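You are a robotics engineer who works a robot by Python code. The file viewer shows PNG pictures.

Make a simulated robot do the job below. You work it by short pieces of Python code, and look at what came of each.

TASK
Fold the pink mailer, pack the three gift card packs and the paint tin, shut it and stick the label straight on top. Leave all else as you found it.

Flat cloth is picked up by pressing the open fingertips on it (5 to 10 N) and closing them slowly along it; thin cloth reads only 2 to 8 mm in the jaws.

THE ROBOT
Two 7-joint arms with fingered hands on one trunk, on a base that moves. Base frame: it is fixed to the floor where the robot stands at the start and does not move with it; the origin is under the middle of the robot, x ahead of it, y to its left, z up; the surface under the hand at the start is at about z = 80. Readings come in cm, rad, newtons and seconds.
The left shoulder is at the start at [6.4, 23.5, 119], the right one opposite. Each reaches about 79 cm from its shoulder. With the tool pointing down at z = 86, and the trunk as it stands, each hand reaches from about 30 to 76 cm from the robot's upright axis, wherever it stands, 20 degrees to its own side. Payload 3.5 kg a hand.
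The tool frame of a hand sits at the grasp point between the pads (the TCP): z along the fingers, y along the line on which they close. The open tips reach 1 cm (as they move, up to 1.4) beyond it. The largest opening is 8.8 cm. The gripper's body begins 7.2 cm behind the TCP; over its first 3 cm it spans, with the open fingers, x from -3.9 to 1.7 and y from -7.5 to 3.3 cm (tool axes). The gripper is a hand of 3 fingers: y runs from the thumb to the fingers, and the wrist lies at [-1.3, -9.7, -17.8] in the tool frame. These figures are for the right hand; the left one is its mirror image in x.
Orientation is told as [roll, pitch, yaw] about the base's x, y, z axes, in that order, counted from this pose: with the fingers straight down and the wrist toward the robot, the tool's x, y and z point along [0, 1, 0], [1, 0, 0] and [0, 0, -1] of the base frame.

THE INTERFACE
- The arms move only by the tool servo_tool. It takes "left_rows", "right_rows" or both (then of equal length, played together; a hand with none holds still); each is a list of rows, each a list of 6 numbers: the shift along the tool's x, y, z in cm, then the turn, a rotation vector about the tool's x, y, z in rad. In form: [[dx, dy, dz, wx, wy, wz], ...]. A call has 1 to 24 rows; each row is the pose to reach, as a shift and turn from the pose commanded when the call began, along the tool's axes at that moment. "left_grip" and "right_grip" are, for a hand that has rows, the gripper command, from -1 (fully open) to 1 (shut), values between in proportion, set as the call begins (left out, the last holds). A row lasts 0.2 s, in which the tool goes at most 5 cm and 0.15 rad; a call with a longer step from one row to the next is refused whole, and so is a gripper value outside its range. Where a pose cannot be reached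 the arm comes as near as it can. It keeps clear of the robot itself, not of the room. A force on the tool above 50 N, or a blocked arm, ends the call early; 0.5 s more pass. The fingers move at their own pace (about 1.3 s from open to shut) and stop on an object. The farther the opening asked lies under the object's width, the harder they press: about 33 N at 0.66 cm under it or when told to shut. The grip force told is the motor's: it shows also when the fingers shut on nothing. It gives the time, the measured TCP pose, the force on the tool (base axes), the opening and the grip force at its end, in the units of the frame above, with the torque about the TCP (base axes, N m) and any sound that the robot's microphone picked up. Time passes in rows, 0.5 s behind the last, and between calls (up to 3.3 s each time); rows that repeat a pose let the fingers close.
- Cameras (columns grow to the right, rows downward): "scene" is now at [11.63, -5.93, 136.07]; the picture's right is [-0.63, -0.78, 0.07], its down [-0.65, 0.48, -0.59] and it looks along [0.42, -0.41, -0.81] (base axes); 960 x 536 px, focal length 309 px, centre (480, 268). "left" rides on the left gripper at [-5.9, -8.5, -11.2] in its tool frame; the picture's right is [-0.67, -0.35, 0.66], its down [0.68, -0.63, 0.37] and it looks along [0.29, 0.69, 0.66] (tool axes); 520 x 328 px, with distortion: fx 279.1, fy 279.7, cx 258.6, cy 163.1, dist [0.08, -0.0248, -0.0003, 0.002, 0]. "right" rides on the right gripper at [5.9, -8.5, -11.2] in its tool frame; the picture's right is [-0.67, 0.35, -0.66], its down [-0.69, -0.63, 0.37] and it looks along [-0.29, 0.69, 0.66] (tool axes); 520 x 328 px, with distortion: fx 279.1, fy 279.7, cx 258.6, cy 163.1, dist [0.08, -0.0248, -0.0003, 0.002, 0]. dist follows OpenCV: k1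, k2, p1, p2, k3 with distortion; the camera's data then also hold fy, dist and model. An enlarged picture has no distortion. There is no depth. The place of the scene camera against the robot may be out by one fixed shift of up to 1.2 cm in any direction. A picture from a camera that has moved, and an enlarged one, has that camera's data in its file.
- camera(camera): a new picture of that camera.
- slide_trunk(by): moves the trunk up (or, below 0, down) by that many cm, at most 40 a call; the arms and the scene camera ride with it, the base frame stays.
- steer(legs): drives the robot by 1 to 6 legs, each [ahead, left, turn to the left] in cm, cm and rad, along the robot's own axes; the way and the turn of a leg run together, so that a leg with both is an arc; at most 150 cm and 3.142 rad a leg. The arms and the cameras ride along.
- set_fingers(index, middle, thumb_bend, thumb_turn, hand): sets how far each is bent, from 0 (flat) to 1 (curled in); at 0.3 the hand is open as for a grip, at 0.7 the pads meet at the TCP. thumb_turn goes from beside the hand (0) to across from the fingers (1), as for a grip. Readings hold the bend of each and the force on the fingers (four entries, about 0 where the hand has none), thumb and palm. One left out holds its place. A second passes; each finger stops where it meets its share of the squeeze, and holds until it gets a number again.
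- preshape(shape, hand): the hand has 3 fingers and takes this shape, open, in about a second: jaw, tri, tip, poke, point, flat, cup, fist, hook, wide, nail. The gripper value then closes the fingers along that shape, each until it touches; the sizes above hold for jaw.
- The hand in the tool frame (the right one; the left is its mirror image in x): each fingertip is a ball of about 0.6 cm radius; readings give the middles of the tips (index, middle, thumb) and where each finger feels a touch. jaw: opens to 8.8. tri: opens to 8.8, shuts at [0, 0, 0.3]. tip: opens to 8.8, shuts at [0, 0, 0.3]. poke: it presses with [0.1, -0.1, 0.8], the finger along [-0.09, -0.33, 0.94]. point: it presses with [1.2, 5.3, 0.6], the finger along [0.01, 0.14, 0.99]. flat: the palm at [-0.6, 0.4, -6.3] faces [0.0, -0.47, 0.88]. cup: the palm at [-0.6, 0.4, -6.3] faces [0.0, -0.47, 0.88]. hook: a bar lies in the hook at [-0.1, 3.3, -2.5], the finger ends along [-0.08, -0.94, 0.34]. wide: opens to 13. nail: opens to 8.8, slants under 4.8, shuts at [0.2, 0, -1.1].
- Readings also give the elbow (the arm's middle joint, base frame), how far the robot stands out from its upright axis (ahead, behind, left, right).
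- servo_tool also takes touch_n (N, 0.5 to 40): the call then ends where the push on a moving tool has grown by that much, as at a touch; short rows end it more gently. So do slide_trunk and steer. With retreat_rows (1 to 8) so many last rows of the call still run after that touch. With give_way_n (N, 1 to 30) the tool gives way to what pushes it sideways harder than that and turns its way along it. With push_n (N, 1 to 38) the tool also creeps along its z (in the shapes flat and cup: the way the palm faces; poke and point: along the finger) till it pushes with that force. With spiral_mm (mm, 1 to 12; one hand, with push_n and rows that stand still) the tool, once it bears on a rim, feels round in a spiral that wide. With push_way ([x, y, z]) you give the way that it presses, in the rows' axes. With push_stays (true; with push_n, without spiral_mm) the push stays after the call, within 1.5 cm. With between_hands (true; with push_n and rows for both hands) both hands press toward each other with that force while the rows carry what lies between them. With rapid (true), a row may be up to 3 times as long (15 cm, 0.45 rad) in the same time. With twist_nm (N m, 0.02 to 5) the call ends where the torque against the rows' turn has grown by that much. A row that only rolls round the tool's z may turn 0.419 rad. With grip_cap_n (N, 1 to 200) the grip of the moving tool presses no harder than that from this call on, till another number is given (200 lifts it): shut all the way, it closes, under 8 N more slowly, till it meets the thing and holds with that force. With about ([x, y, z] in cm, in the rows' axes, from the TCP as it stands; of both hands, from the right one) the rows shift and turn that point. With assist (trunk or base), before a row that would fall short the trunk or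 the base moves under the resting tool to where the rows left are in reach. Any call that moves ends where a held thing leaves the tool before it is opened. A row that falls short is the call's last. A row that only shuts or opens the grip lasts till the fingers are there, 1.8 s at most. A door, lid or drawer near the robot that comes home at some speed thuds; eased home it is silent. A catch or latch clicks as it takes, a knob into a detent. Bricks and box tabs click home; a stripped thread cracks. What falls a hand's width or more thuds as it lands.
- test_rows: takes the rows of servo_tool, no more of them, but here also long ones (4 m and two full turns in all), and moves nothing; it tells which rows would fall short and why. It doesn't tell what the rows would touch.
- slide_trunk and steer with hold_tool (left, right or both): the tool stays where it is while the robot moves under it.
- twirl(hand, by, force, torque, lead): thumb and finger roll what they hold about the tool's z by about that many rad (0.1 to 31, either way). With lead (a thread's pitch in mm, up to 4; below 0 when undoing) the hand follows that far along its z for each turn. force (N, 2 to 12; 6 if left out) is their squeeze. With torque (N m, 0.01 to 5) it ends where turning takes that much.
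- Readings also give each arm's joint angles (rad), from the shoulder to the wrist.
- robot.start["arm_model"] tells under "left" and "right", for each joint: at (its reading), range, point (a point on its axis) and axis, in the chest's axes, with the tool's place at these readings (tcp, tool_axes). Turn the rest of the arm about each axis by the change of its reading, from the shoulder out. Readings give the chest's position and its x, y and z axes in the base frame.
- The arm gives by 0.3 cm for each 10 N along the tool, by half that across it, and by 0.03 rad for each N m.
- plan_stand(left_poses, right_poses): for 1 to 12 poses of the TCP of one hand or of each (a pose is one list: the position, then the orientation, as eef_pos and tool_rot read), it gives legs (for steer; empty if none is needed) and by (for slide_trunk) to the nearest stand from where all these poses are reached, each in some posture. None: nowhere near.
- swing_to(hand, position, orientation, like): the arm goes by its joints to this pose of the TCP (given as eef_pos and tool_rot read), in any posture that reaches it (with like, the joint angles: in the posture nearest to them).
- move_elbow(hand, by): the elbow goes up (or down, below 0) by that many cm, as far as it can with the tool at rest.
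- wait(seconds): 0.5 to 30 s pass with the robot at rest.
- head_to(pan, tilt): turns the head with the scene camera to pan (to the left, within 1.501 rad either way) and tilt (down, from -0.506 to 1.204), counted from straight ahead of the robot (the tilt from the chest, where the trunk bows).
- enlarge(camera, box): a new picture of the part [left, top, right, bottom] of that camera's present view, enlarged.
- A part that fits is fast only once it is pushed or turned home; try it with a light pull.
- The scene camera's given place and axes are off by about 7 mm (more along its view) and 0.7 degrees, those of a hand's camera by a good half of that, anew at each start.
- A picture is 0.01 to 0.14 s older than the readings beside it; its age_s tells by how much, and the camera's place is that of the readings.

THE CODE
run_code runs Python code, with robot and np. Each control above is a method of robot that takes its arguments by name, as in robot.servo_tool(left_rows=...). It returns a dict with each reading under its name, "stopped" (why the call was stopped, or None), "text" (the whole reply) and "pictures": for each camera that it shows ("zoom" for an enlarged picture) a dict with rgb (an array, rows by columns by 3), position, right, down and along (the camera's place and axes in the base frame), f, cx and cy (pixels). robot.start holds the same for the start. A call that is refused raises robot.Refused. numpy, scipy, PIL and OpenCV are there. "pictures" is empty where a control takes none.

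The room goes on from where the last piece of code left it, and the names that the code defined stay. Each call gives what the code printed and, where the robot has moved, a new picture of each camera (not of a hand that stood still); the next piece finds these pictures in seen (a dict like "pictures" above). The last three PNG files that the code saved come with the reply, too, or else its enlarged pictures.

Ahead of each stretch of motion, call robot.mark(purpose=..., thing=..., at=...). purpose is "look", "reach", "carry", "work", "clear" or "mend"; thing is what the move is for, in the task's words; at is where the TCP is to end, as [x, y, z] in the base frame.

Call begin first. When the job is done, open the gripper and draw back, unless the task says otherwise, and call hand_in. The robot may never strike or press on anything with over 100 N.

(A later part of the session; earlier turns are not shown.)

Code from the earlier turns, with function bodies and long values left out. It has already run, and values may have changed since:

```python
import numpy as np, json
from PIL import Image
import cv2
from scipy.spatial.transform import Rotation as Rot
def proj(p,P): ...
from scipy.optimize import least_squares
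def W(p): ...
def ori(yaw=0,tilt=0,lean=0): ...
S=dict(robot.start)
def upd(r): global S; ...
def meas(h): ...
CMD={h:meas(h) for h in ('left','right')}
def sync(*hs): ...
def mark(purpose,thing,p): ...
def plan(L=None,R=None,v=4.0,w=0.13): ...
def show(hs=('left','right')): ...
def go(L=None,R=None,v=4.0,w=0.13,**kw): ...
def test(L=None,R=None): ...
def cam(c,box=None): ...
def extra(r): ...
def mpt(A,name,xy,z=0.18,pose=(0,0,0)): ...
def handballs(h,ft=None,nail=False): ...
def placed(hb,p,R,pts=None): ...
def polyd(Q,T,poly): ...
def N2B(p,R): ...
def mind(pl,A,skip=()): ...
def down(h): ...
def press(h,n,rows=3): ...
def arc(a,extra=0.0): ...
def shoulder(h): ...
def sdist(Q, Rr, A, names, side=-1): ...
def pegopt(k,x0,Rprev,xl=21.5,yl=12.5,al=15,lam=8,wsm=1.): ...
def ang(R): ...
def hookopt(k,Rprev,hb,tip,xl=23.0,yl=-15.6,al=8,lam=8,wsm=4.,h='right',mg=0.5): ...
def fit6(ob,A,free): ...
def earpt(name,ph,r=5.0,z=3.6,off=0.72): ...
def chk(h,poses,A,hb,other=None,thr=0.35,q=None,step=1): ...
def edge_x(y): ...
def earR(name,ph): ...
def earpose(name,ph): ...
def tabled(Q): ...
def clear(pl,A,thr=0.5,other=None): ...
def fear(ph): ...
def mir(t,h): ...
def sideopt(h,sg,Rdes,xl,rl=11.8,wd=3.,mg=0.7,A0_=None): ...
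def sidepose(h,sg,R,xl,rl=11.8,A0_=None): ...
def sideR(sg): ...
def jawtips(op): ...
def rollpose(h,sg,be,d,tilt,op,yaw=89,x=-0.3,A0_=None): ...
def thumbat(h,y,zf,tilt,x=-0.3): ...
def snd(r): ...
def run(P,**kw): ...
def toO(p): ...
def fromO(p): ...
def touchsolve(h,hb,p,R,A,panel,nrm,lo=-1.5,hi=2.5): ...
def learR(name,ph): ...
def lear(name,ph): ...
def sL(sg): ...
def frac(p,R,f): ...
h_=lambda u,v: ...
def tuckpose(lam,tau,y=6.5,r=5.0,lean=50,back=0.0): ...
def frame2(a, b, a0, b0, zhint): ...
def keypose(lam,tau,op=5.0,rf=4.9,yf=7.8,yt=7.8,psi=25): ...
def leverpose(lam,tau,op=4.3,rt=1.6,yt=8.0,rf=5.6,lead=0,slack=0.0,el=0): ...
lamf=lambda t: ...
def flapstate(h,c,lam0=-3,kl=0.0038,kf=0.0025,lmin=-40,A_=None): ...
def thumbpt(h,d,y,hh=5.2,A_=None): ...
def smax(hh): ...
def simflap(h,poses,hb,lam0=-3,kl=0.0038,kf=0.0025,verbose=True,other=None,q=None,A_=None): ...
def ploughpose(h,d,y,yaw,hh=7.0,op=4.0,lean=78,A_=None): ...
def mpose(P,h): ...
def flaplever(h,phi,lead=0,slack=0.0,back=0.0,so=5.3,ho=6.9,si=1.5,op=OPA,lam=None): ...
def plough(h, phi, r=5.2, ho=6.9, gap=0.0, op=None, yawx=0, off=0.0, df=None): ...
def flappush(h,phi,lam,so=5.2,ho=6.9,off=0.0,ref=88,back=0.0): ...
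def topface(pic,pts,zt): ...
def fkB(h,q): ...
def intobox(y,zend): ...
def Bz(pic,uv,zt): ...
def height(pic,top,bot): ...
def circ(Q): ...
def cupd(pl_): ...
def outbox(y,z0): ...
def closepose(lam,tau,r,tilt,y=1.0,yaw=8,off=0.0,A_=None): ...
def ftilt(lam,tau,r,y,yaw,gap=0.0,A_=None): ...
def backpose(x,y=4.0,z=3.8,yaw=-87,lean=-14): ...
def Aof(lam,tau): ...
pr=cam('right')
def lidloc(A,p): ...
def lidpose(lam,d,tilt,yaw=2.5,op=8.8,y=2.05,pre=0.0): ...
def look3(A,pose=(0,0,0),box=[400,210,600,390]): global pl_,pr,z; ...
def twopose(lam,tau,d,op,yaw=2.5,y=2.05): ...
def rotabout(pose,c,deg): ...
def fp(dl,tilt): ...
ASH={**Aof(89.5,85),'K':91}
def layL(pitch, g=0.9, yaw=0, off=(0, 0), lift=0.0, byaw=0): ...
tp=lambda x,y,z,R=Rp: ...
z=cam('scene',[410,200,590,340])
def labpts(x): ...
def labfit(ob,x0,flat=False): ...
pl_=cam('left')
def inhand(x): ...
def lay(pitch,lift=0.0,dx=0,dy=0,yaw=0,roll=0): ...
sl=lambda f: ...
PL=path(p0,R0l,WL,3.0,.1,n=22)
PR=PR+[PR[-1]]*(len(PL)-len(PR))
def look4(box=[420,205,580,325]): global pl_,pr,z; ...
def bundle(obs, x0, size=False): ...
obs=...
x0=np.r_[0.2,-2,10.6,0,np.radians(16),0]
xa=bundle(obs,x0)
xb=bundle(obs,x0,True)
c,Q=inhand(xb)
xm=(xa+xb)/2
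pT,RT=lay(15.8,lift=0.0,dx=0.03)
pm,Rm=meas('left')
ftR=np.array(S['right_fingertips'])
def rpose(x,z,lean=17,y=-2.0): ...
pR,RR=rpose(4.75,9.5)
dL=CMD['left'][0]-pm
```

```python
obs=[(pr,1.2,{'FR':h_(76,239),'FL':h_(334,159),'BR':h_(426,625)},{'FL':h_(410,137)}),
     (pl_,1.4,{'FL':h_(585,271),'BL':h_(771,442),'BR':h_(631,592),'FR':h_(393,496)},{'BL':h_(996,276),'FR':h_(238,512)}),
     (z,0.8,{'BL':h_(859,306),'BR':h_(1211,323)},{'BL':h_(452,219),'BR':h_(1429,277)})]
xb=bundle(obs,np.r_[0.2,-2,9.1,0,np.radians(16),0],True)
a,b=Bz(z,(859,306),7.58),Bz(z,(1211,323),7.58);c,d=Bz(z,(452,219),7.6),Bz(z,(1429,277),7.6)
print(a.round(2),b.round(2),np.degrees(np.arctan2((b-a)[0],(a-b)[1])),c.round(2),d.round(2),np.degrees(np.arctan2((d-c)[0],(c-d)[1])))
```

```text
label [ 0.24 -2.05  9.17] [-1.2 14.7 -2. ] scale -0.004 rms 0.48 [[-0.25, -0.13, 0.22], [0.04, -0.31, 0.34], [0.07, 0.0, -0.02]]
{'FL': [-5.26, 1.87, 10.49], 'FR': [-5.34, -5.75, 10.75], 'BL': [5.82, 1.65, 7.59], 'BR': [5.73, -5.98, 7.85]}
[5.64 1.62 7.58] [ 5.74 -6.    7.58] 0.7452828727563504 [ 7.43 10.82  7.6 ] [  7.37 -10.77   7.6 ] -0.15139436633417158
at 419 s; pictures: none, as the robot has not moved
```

```python
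mark('work','label',pR-[0,0,1.2])
r=press('right',3.5,rows=5);show();print(S['left_fingertips'])
look4()
```

```text
None {'left_mean force': [-0.02, 0.24, 0.09], 'left_touch': [[-0.55, 0.07, 0.27], [0.89, -0.22, 0.24], [0.12, -0.08, 0.27]], 'right_mean force': [0.23, -0.19, 0.07], 'right_still pressing with': 3.5}
left p [-4.23 -1.83 10.09] yaw,tilt,lean [179.8 -68.1  -9.5] F [-0.6 -0.1 -0.5] open 0.0 grip 12.1 ff [5.5, 4.2, 0.0, 0.1, 9.6, 0.0] 
    tips [[-4.06, -1.41, 9.72], [-4.15, -2.72, 9.61], [-3.85, -1.96, 10.41]] q [ 1.25  0.24 -1.38  1.89  1.48 -2.35 -0.62] elbow [-14.  23.  26.]
right p [ 4.3  -2.04  9.37] yaw,tilt,lean [100.9   4.5  17.1] F [-0.3  0.9 -0.3] open 4.04 grip 0.1 ff [0.0, 0.0, 0.0, 0.0, 0.0, 0.1] 
    tips [[3.33, 0.45, 9.42], [4.63, 0.66, 8.95], [4.62, -4.72, 8.96]] q [ 1.21  0.54 -1.02  1.08  2.43 -1.59 -0.51] elbow [-10. -30.  28.]
[[-0.36, 0.34, 0.32], [0.95, 0.27, 0.2], [0.07, -0.45, 0.23]]
at 420 s; pictures: scene, right, a.png, b.png, c.png
```

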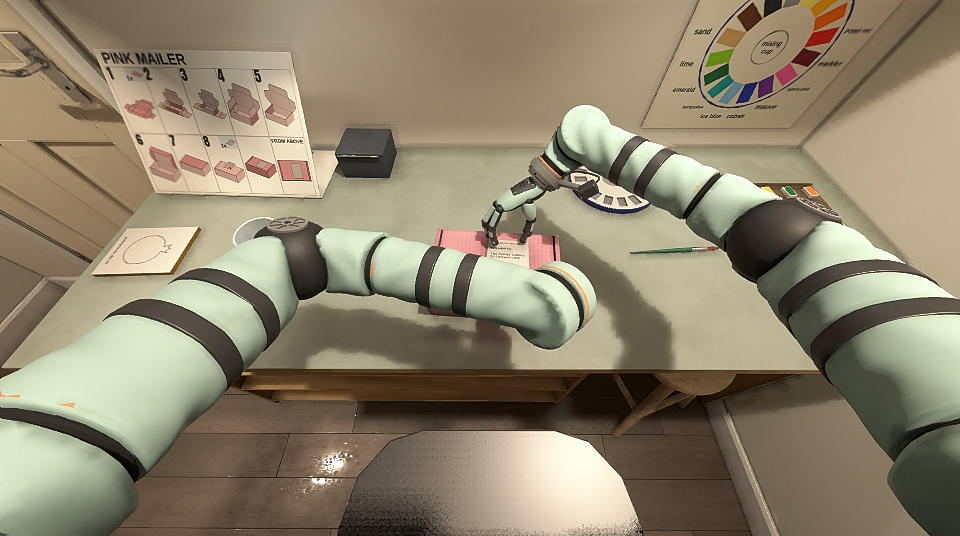

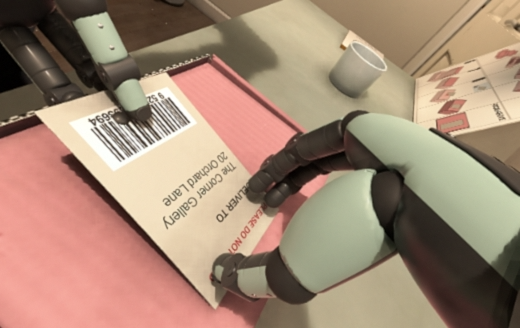

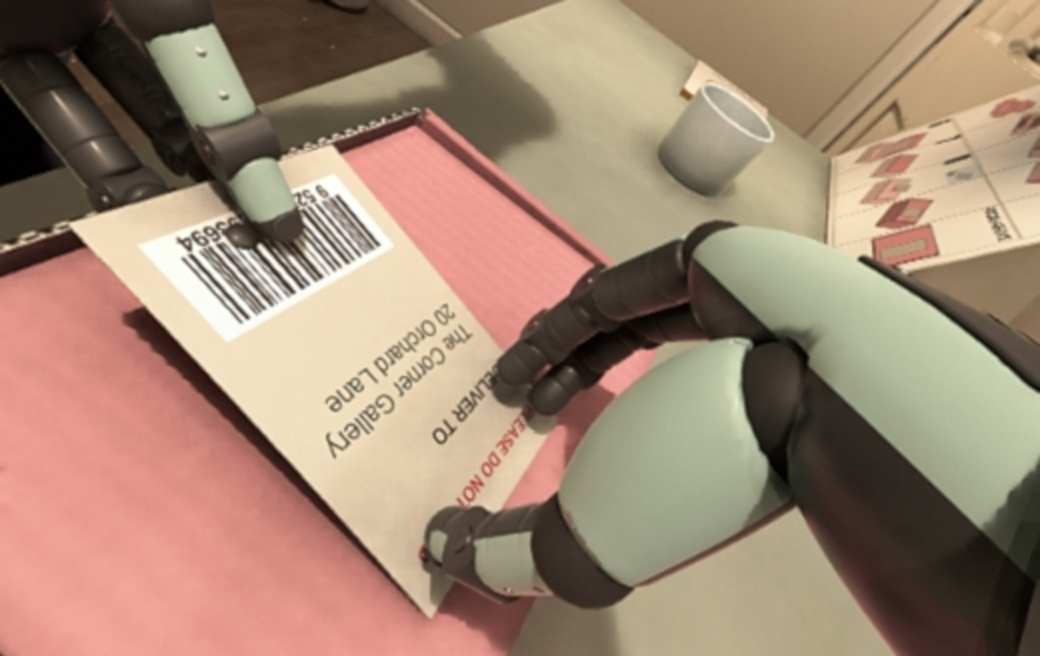

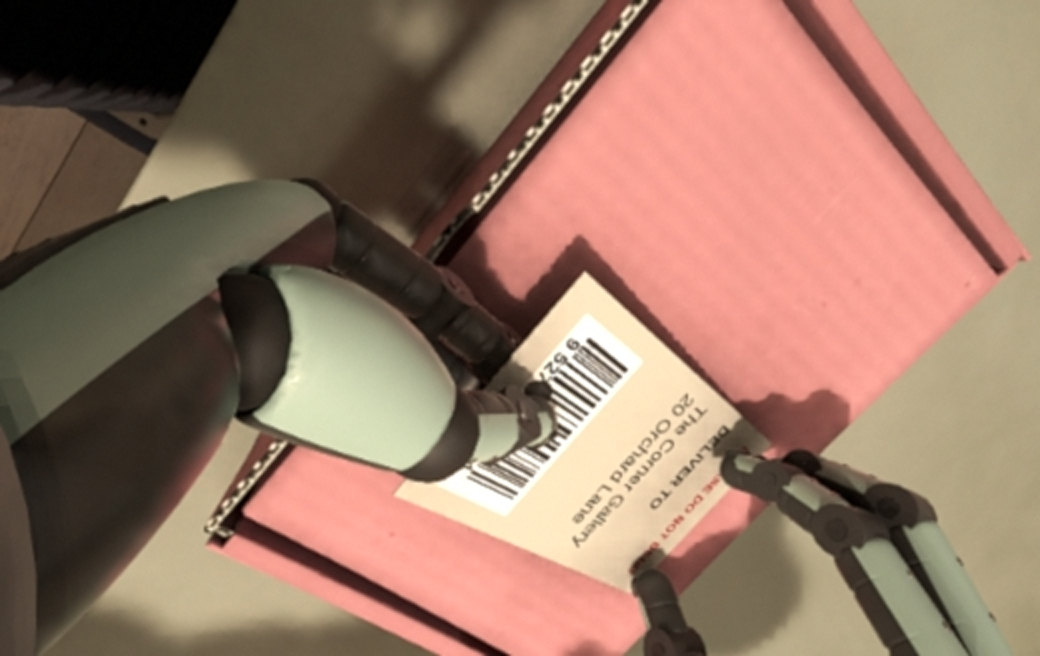

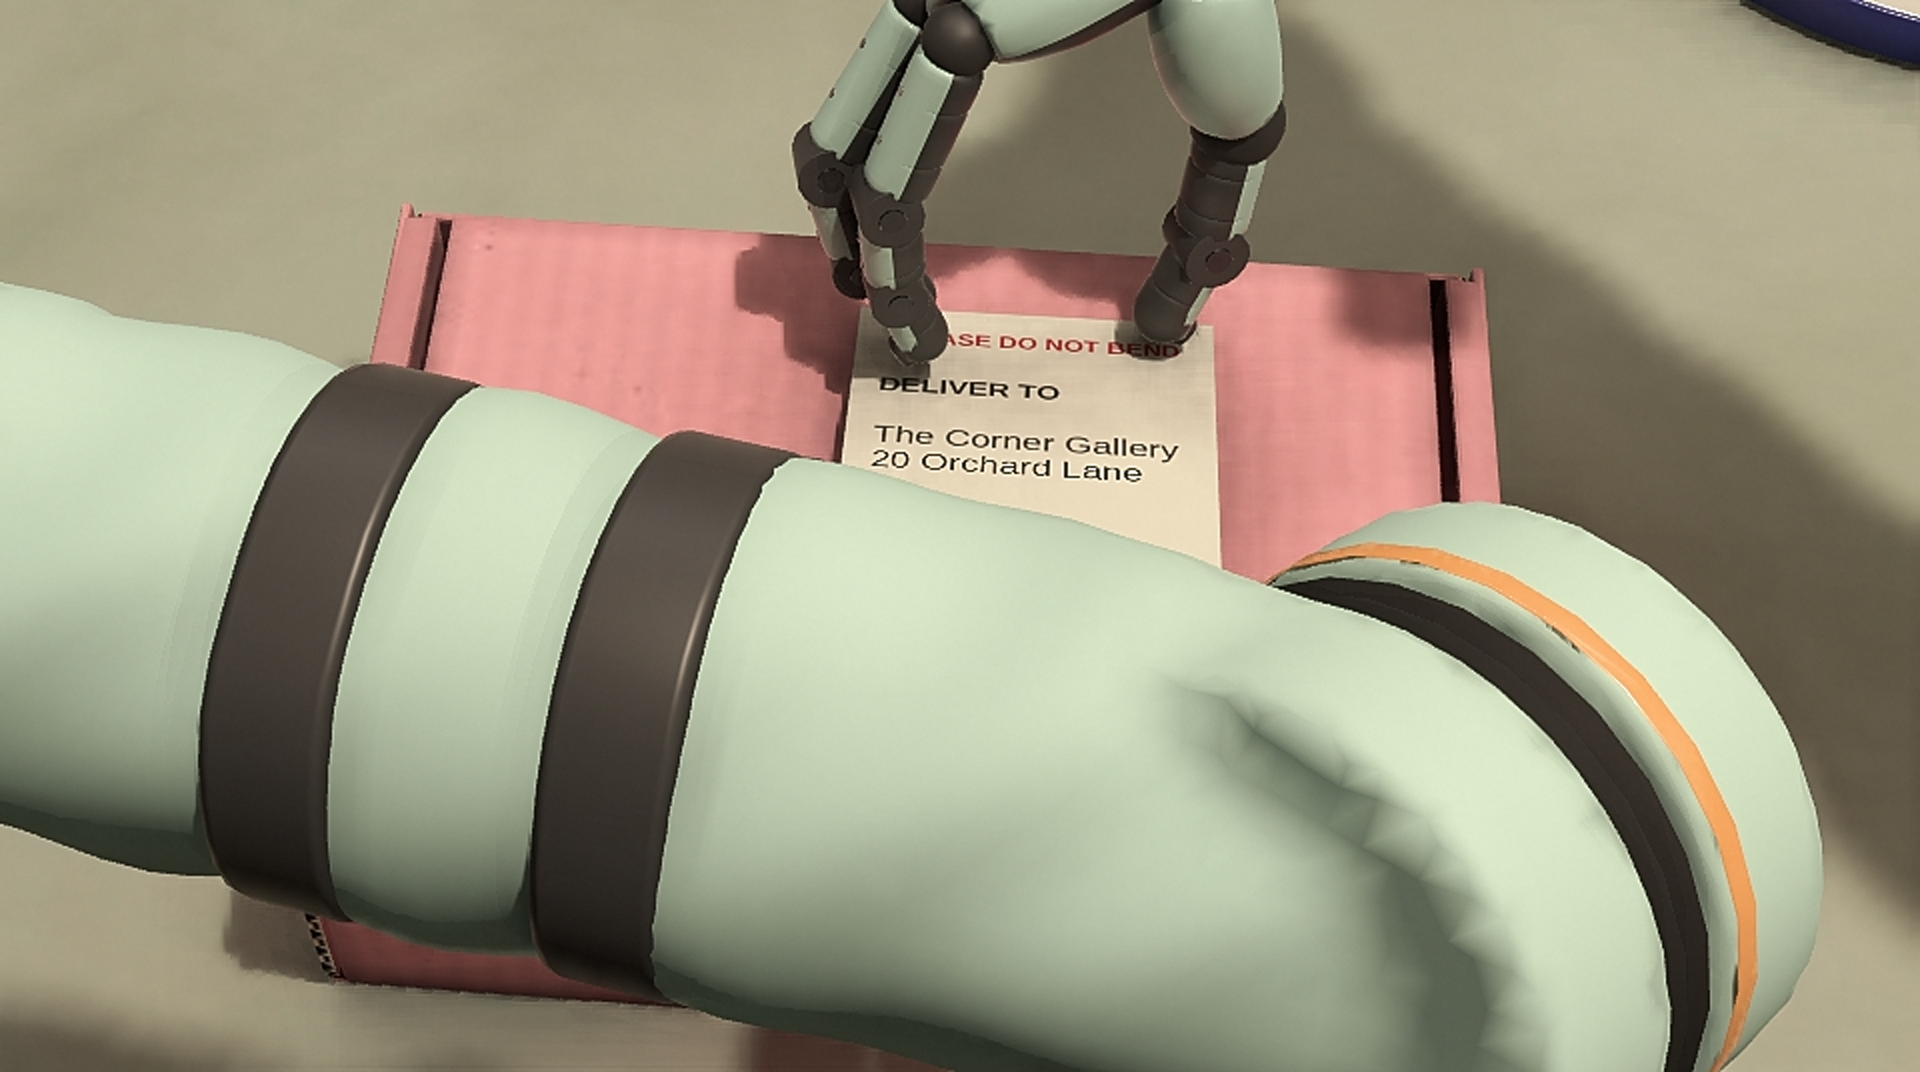

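```python
r=upd(robot.wait(seconds=1.5));print(r['stopped'],extra(r));show();print(S['left_fingertips'])
look4()
```

```text
None {'left_mean force': [-0.25, -0.03, 0.22], 'left_touch': [[-0.48, 0.1, 0.25], [0.92, -0.26, 0.18], [0.14, -0.1, 0.23]], 'right_mean force': [-0.15, 0.26, 0.14], 'right_still pressing with': 3.5, 'right_touch': [None, None, [0.25, -3.0, 0.99]]}
left p [-4.24 -1.82 10.09] yaw,tilt,lean [179.9 -68.2  -9.5] F [-0.4 -0.3 -0.2] open 0.0 grip 12.3 ff [6.2, 4.3, 0.0, 0.0, 10.4, 0.1] 
    tips [[-4.12, -1.24, 9.67], [-4.15, -2.71, 9.61], [-3.92, -1.93, 10.5]] q [ 1.25  0.25 -1.38  1.89  1.48 -2.35 -0.62] elbow [-14.  23.  26.]
right p [ 4.38 -2.04  8.99] yaw,tilt,lean [100.9   4.6  16.9] F [ 0.2 -0.3  1.2] open 4.04 grip 0.1 ff [0.1, 0.1, 0.0, 0.0, 0.5, 0.0] 
    tips [[3.41, 0.46, 9.04], [4.71, 0.66, 8.57], [4.71, -4.72, 8.58]] q [ 1.2   0.54 -1.02  1.08  2.42 -1.59 -0.52] elbow [-10. -30.  28.]
[[-0.51, 0.43, 0.3], [0.95, 0.27, 0.2], [0.04, -0.51, 0.14]]
at 422 s; pictures: scene, right, a.png, b.png, c.png
```

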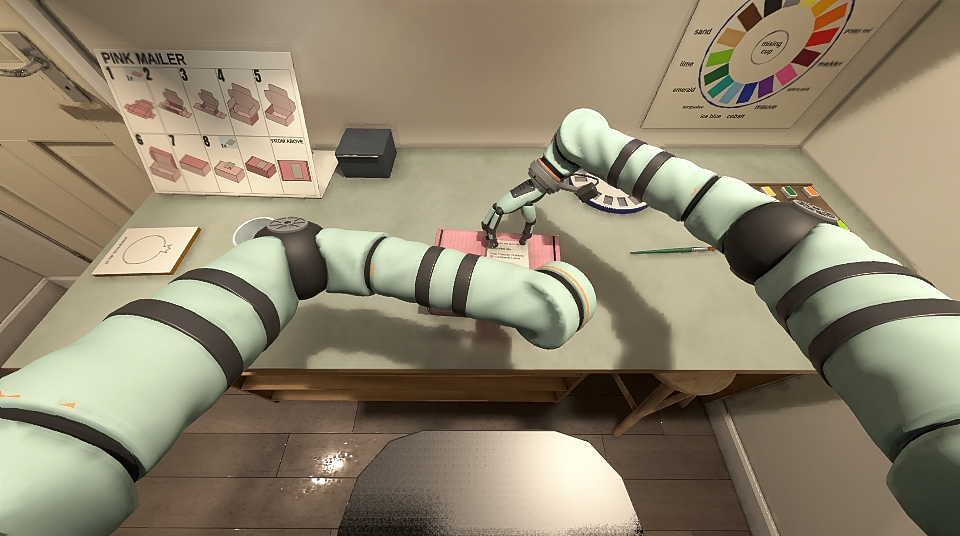

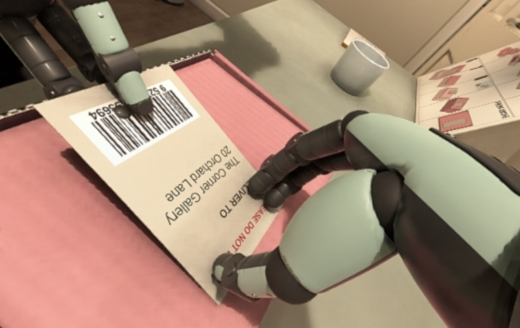

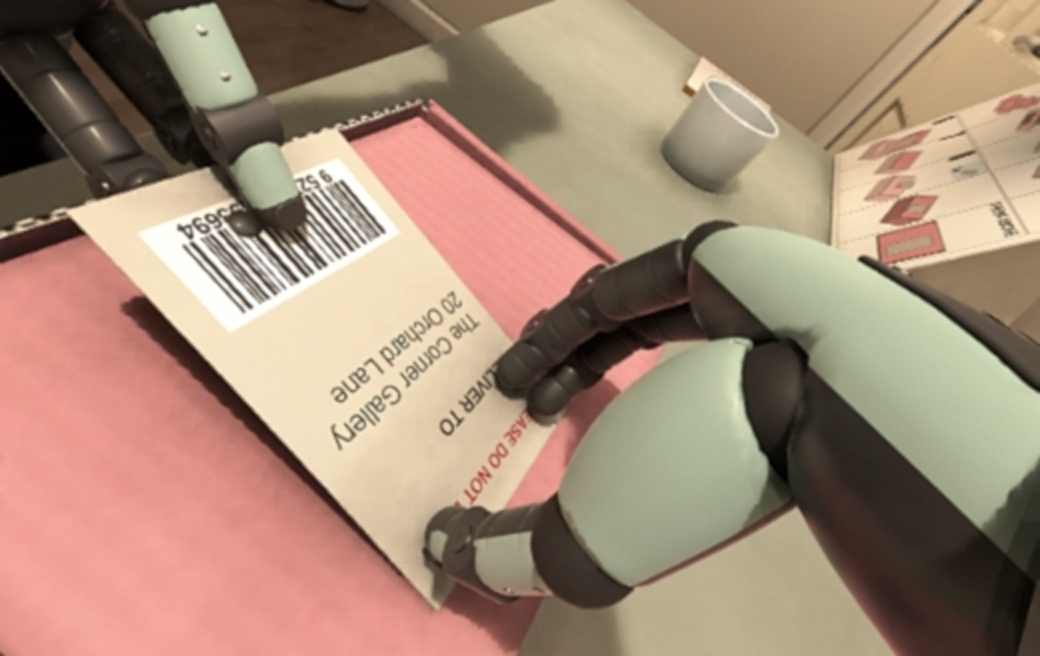

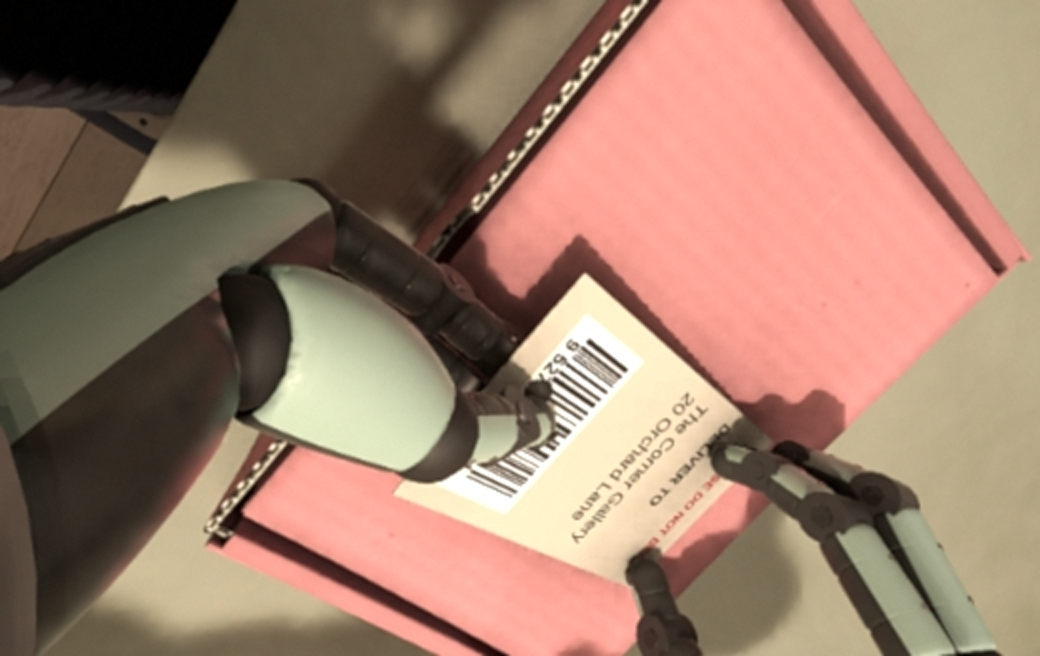

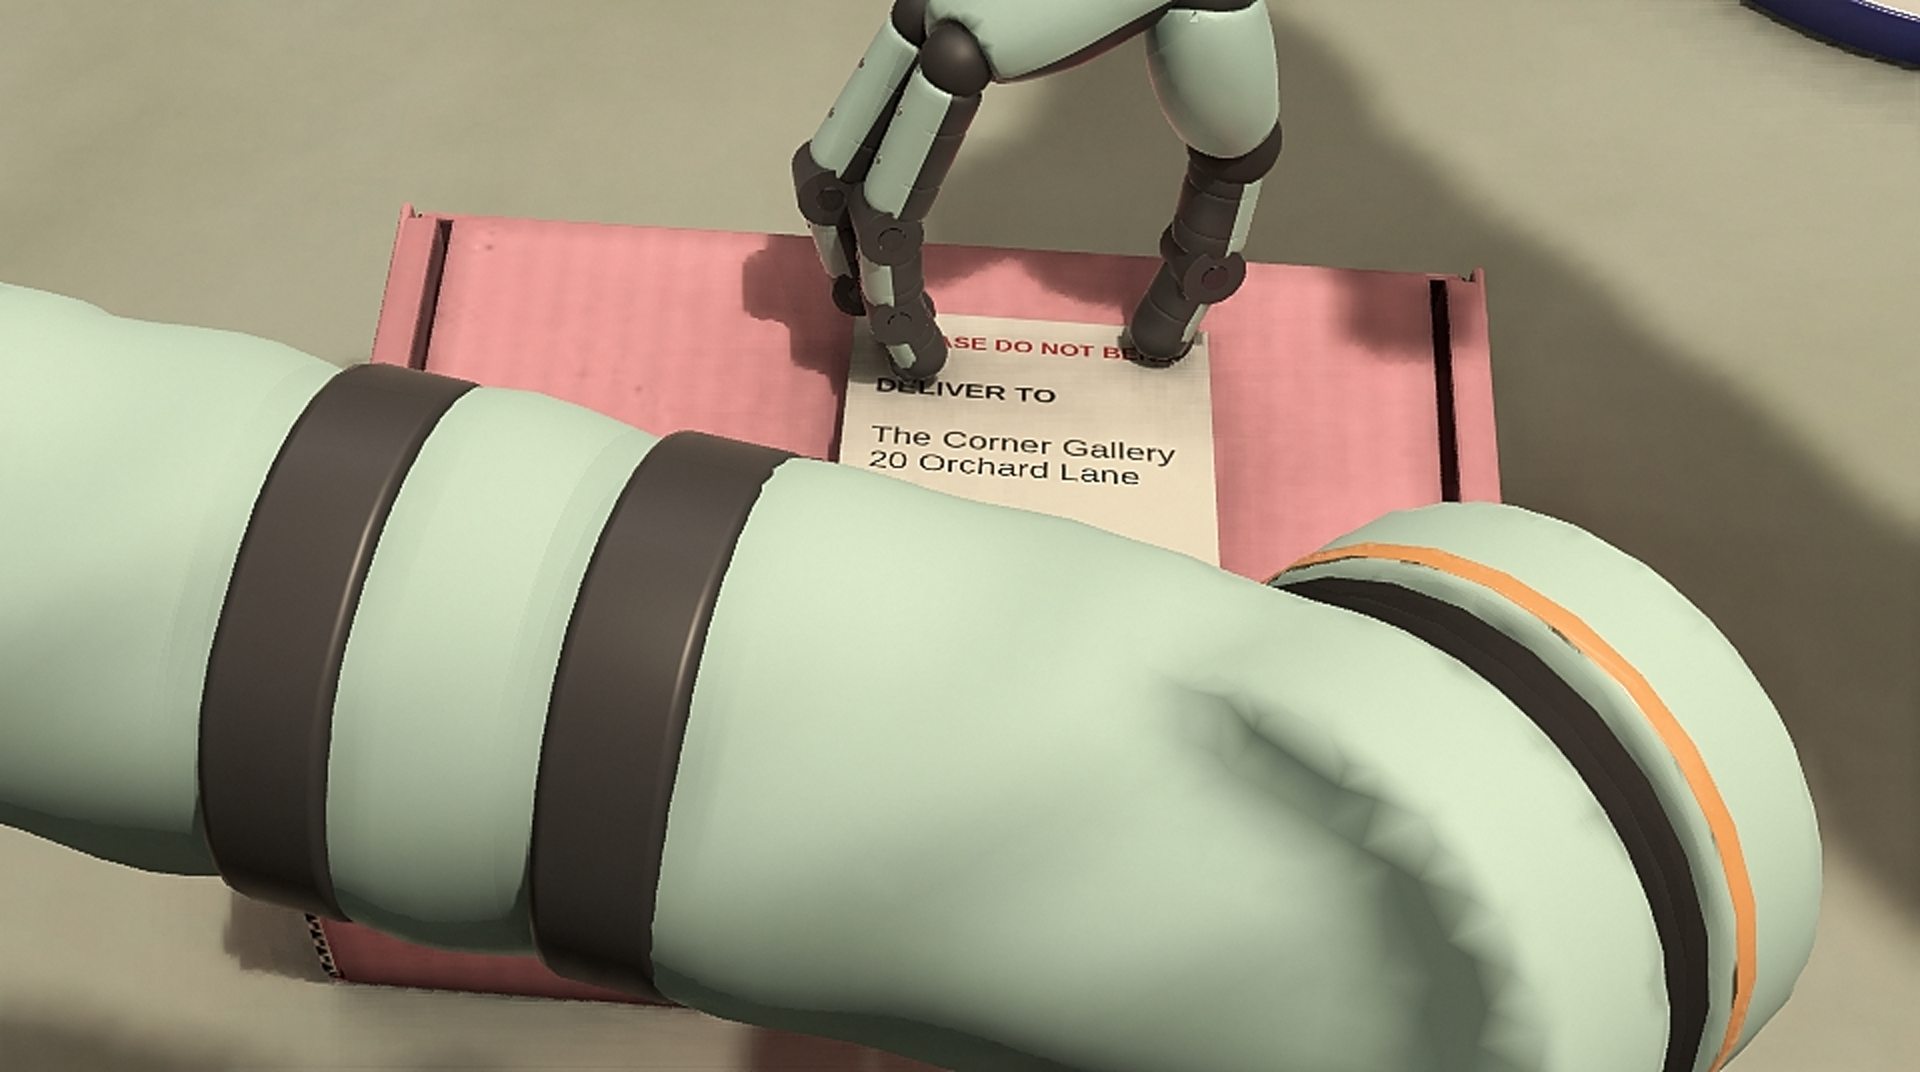

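```python
r=upd(robot.wait(seconds=1.2));print(r['stopped'],extra(r));show(['right'])
ff=np.array(S['right_finger forces'])
if ff.sum()>2:
    sync('left');p0,R0l=CMD['left']
    mark('clear','label',p0+[-4.5,0,0.6])
    r=go(L=[(p0+[-2.0,0,0.1],R0l,0.5),(p0+[-4.5,0,0.4],R0l,0.7)],left_grip=1-1.3/4.4);show(['right'])
look4()
```

```text
None {'left_mean force': [0.0, -0.28, -0.12], 'left_touch': [[-0.49, 0.07, 0.22], [1.01, -0.18, 0.2], [0.05, -0.13, 0.1]], 'right_mean force': [0.32, -0.2, 3.23], 'right_still pressing with': 3.5, 'right_touch': [None, None, [0.08, -3.03, 0.97]]}
right p [ 4.44 -1.95  8.93] yaw,tilt,lean [100.8   4.3  17. ] F [-0.7 -0.5  4.4] open 3.95 grip 0.1 ff [0.0, 0.0, 0.1, 0.0, 5.1, 0.0] 
    tips [[3.47, 0.55, 8.97], [4.77, 0.75, 8.5], [4.72, -4.59, 8.46]] q [ 1.21  0.53 -1.02  1.06  2.42 -1.59 -0.52] elbow [-10. -29.  28.]
stopped: None {'right_still pressing with': 3.5, 'right_touch': [None, None, [-0.34, -2.91, 0.95]]}
t 424.9
left p [-8.72 -1.61 10.37] yaw,tilt,lean [179.9 -68.1  -9.6] F [0.  0.3 0.4] open 1.51 grip 0.0 ff [0.0, 0.1, 0.0, 0.1, 0.0, 0.0] 
    tips [[-8.84, -0.91, 9.27], [-8.88, -2.33, 9.04], [-8.08, -1.81, 11.52]] q [ 1.3   0.22 -1.46  2.01  1.63 -2.46 -0.36] elbow [-14.  22.  27.]
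right p [ 4.45 -2.01  8.66] yaw,tilt,lean [100.8   4.3  16.9] F [ 1.6 -0.4  3.7] open 4.03 grip 0.0 ff [0.1, 0.0, 0.0, 0.1, 3.6, 0.0] 
    tips [[3.49, 0.49, 8.7], [4.78, 0.69, 8.23], [4.89, -4.61, 8.3]] q [ 1.2   0.53 -1.02  1.06  2.42 -1.59 -0.53] elbow [-10. -29.  28.]
at 425 s; pictures: scene, left, a.png, b.png, c.png
```

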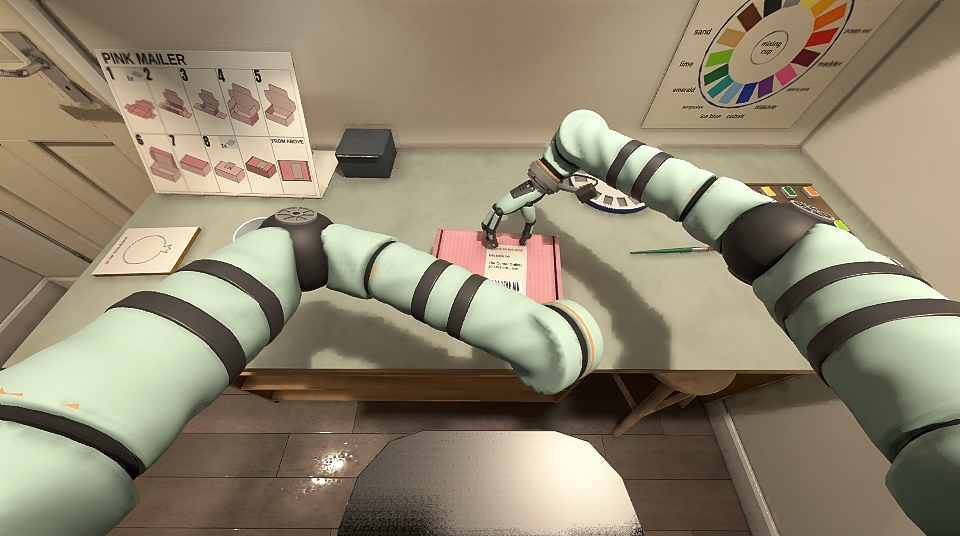

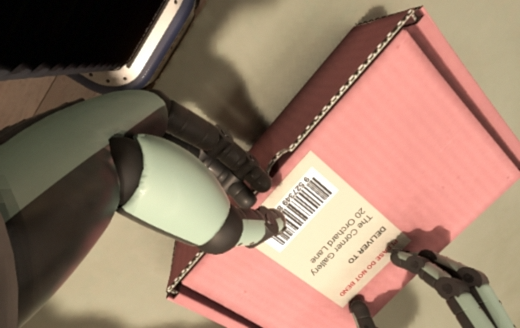

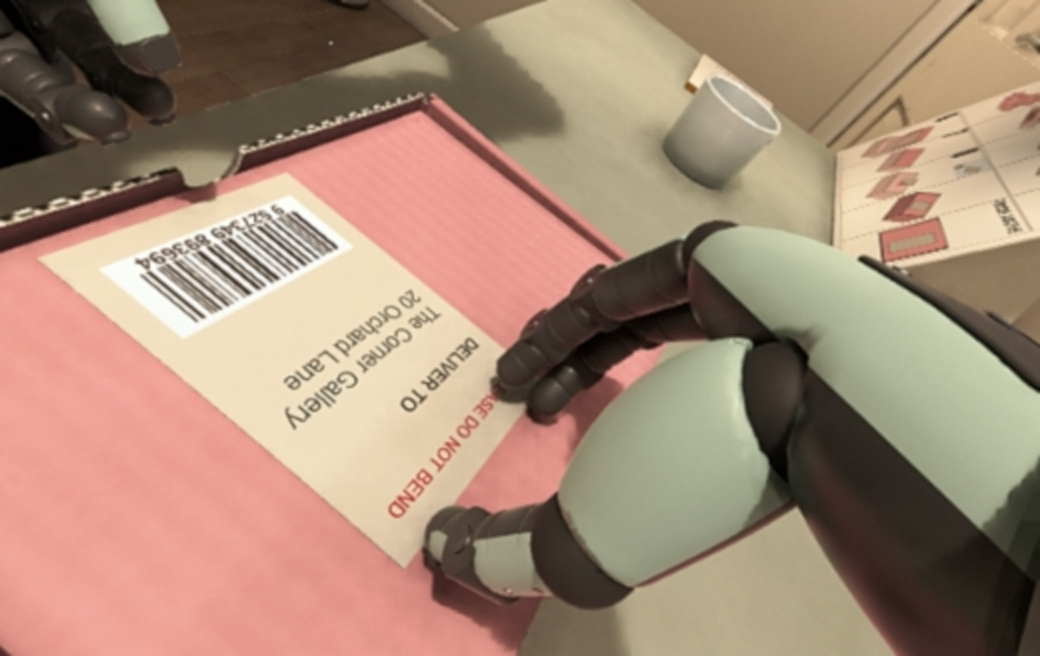

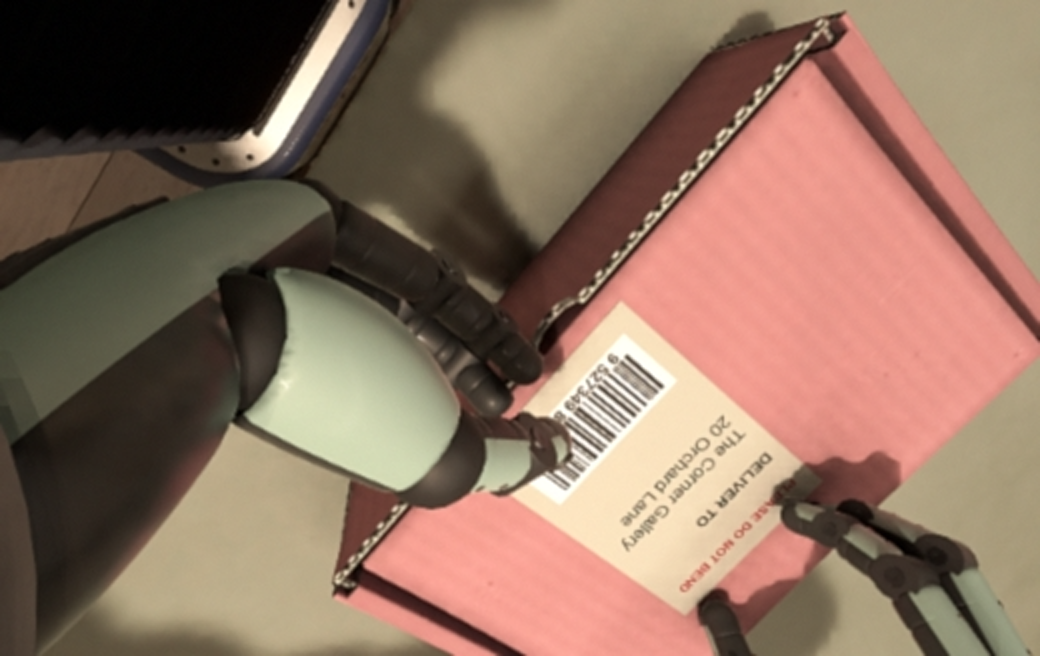

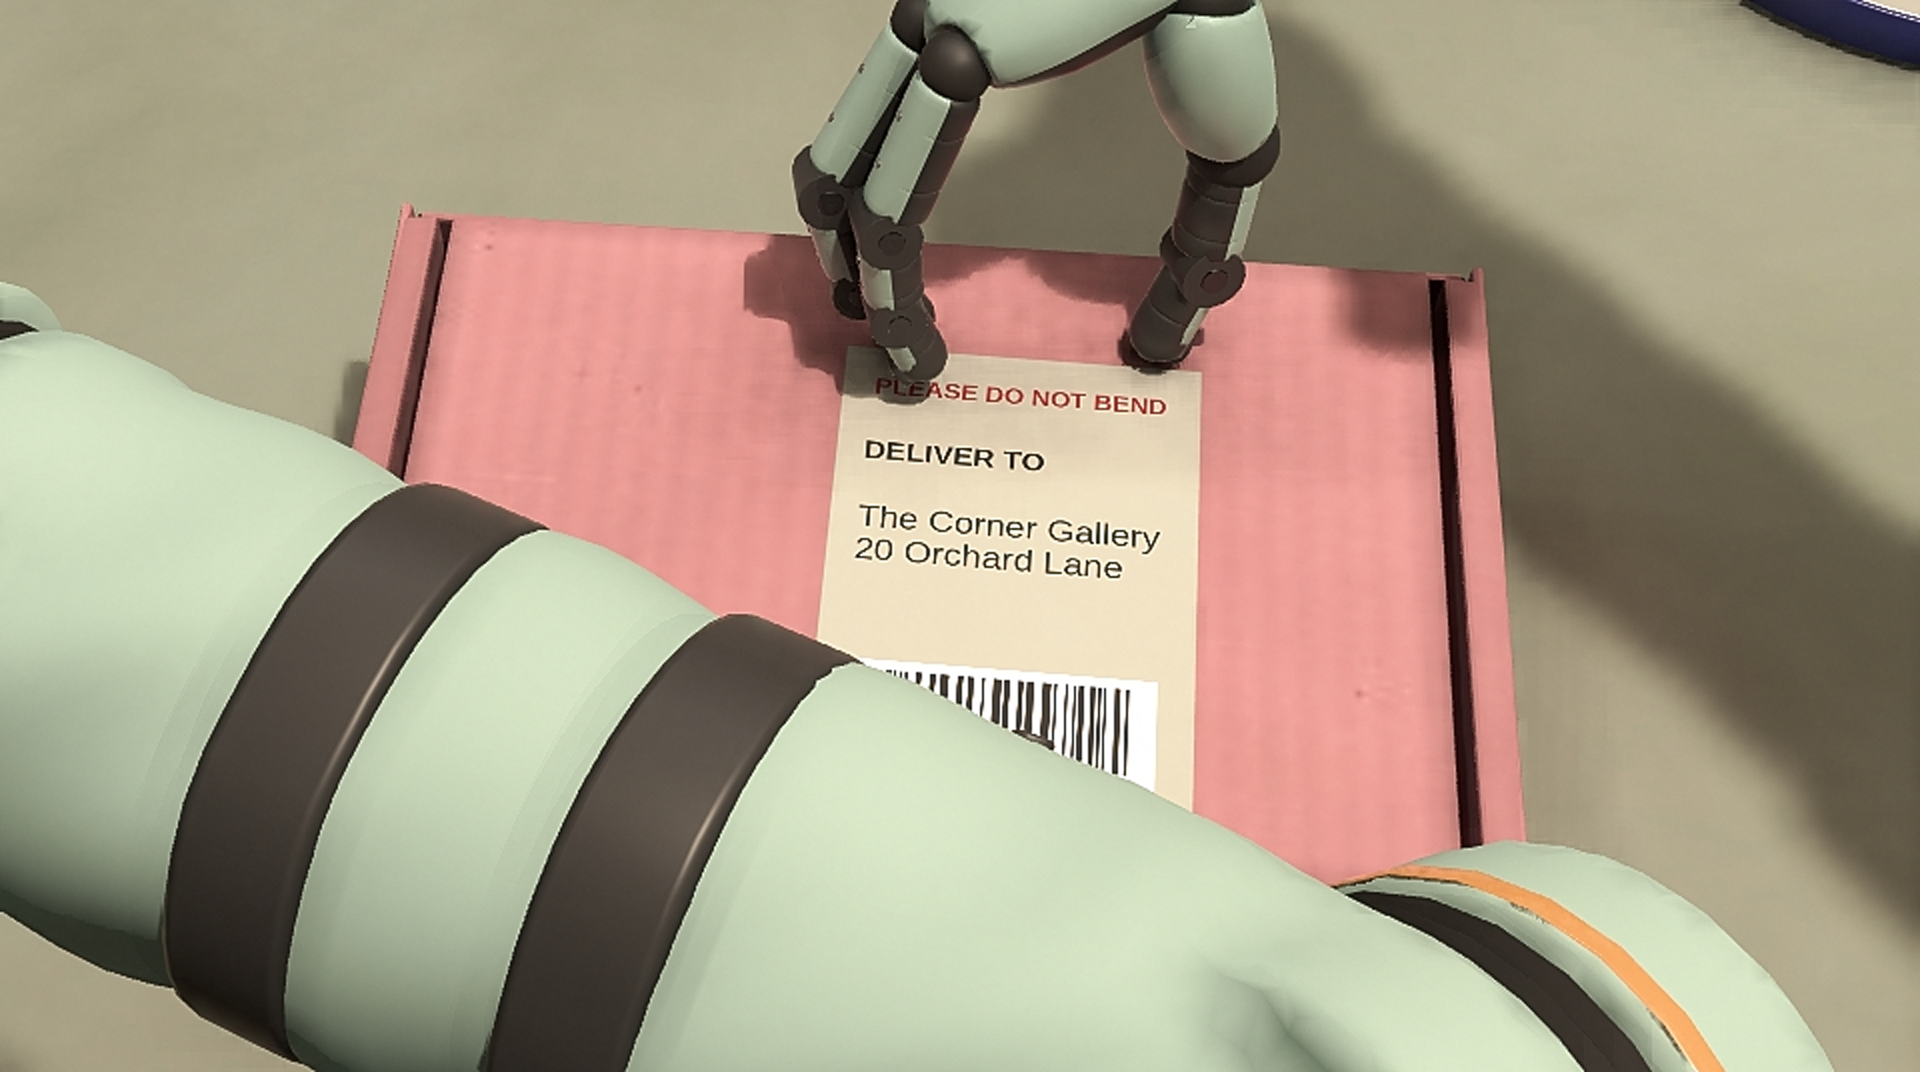

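```python
obs=[(pr,1.2,{'FR':h_(38,259),'FL':h_(289,173),'BR':h_(406,568)},{'FL':h_(420,112)}),
     (pl_,1.4,{'FL':h_(621,301),'BL':h_(822,476),'BR':h_(685,615)},{'FL':h_(812,60),'FR':h_(361,565)}),
     (z,0.8,{'BL':h_(847,346),'BR':h_(1201,373)},{'BL':h_(452,220),'BR':h_(1429,278)})]
xb=bundle(obs,np.r_[-1,-2,7.4,0,0,0],True)
a,b,e=Bz(z,(847,346),7.55),Bz(z,(1201,373),7.55),Bz(z,(1193,810),7.28);c,d=Bz(z,(452,220),7.6),Bz(z,(1429,278),7.6)
print(a.round(2),b.round(2),np.degrees(np.arctan2((b-a)[0],(a-b)[1])),np.degrees(np.arctan2((b-e)[1],(b-e)[0])),c.round(2),d.round(2),np.degrees(np.arctan2((d-c)[0],(c-d)[1])))
z3=cam('right',[0,50,200,200]);Image.fromarray(z3['rgb']).save('a.png')
z4=cam('left',[250,100,420,250]);Image.fromarray(z4['rgb']).save('b.png')
```

```text
label [-1.1  -1.89  7.4 ] [-0.6 -1.3 -0.4] scale -0.0 rms 0.66 [[-0.1, -0.15, 0.27], [-0.09, -0.23, 0.33], [0.08, 0.04, -0.04]]
{'FL': [-6.78, 1.99, 7.24], 'FR': [-6.86, -5.64, 7.29], 'BL': [4.67, 1.86, 7.5], 'BR': [4.58, -5.77, 7.56]}
[4.52 1.8  7.55] [ 4.35 -5.8   7.55] -1.2535349654147516 -1.029718317370534 [ 7.39 10.8   7.6 ] [  7.33 -10.79   7.6 ] -0.15742777266362623
at 425 s; pictures: a.png, b.png
```

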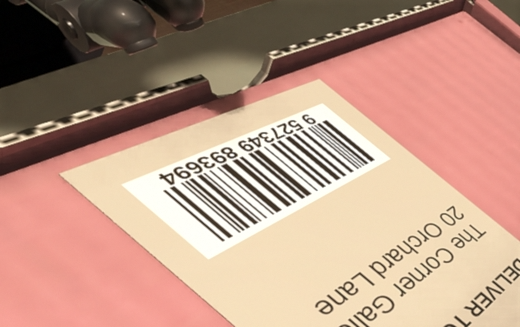

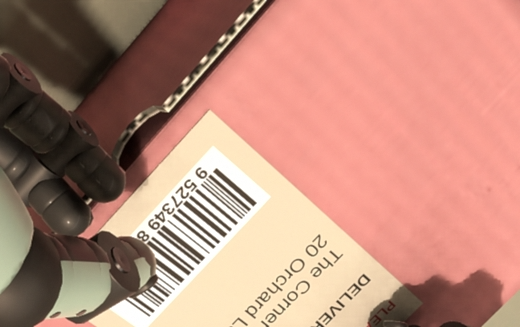

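```python
sync('left');sync('right');p0,R0l=CMD['left']
WL=[(p0+[-0.8,3,2.5],R0l),(np.array([-8,14,16.]),ori(172,-65,-5)),(np.array([-5,25,17.]),ori(165,-62,0))]
hbLO=handballs('left',jawtips(8.8)*[-1,1,1])
RD=ori(100,-3,15);ftR=np.array(S['right_fingertips'])
mp=lambda x,y,z,R=RD:(np.array([x,y,z])-R@ftR[1],R)
pr0,Rr0=CMD['right']
WR=[(pr0+[-0.2,-0.2,0.8],Rr0,1.0),(*mp(2.6,-1.6,8.9),1.0),(*mp(2.2,-1.9,8.35),0.4)]
print((WR[-1][0]+ftR@RD.T).round(2))
P=plan(WL,WR,3.0,.12);print(len(P['left']))
chk('left',P['left'],ASH,hbLO,thr=0.8,step=3);test(L=P['left'],R=P['right'])
mark('mend','label',mp(3.35,-1.9,8.1)[0])
r=run(P,left_grip=-1)
r=upd(robot.servo_tool(right_rows=[[0]*6]*8,push_n=1.5,push_way=down('right')));print(r['stopped'],extra(r));show(['right']);print(S['right_fingertips'])
look4()
```

```text
[[ 0.88 -2.08  8.77]
 [ 2.2  -1.9   8.35]
 [ 2.4  -7.16  9.03]]
10
0 [-9.3  0.5 12.2] [180. -68. -10.] [ 1.34  0.3  -1.46  2.1   1.7  -2.48 -0.3 ] 0.0 []
3 [-8.7  8.5 14.6] [175. -66.  -7.] [ 1.2   0.63 -1.3   2.38  1.63 -2.41 -0.58] 0.0 []
6 [-7.2 16.8 16.3] [170. -64.  -4.] [ 0.92  0.97 -0.94  2.49  1.51 -2.11 -1.16] 0.6 []
9 [-5. 25. 17.] [165. -62.   0.] [ 0.64  1.26 -0.57  2.4   1.57 -1.69 -1.8 ] 0.0 []
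every row is in reach
left fingertips at the last pose, as now bent (base frame): [[44.0, -12.5, 95.8], [43.2, -13.7, 95.8], [44.6, -13.5, 98.1]]
right fingertips at the last pose, as now bent (base frame): [[41.6, -40.6, 88.8], [42.9, -40.7, 88.4], [41.5, -45.9, 89.0]]
t 427.9
left p [-5.04 24.87 17.05] yaw,tilt,lean [165.2 -62.2   0.1] F [ 0.9 -0.7 -0.5] open 8.19 grip 0.1 ff [0.0, 0.1, 0.0, 0.0, 0.1, 0.0] 
    tips [[-6.75, 25.84, 12.8], [-7.17, 24.48, 12.41], [-2.63, 24.26, 21.48]] q [ 0.75  1.36 -0.72  2.42  1.52 -1.55 -1.79] elbow [-32.  51.  34.]
right p [ 1.84 -4.67  9.15] yaw,tilt,lean [100.2  -2.7  15.1] F [-0.5  0.3  0. ] open 4.05 grip 0.1 ff [0.0, 0.0, 0.0, 0.0, 0.0, 0.0] 
    tips [[0.82, -2.2, 8.86], [2.14, -2.02, 8.44], [2.35, -7.28, 9.1]] q [ 1.18  0.66 -1.06  1.32  2.32 -1.55 -0.4 ] elbow [-11. -33.  29.]
None {'left_mean force': [0.06, -0.01, -0.1], 'right_mean force': [-0.02, -0.06, 1.02], 'right_touch': [None, [-1.24, 2.5, 1.04], None]}
right p [ 1.73 -4.51  8.8 ] yaw,tilt,lean [100.2  -2.4  15.1] F [0.5 1.1 3.9] open 4.02 grip 0.0 ff [0.0, 2.7, 0.0, 0.0, 0.0, 0.1] 
    tips [[0.71, -2.05, 8.53], [2.03, -1.86, 8.11], [2.23, -7.13, 8.74]] q [ 1.18  0.65 -1.06  1.31  2.32 -1.55 -0.41] elbow [-11. -33.  29.]
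[[0.47, 2.62, 0.3], [-0.92, 2.57, 0.36], [-0.05, -2.66, 0.16]]
at 430 s; pictures: scene, right, left, a.png, b.png, c.png
```

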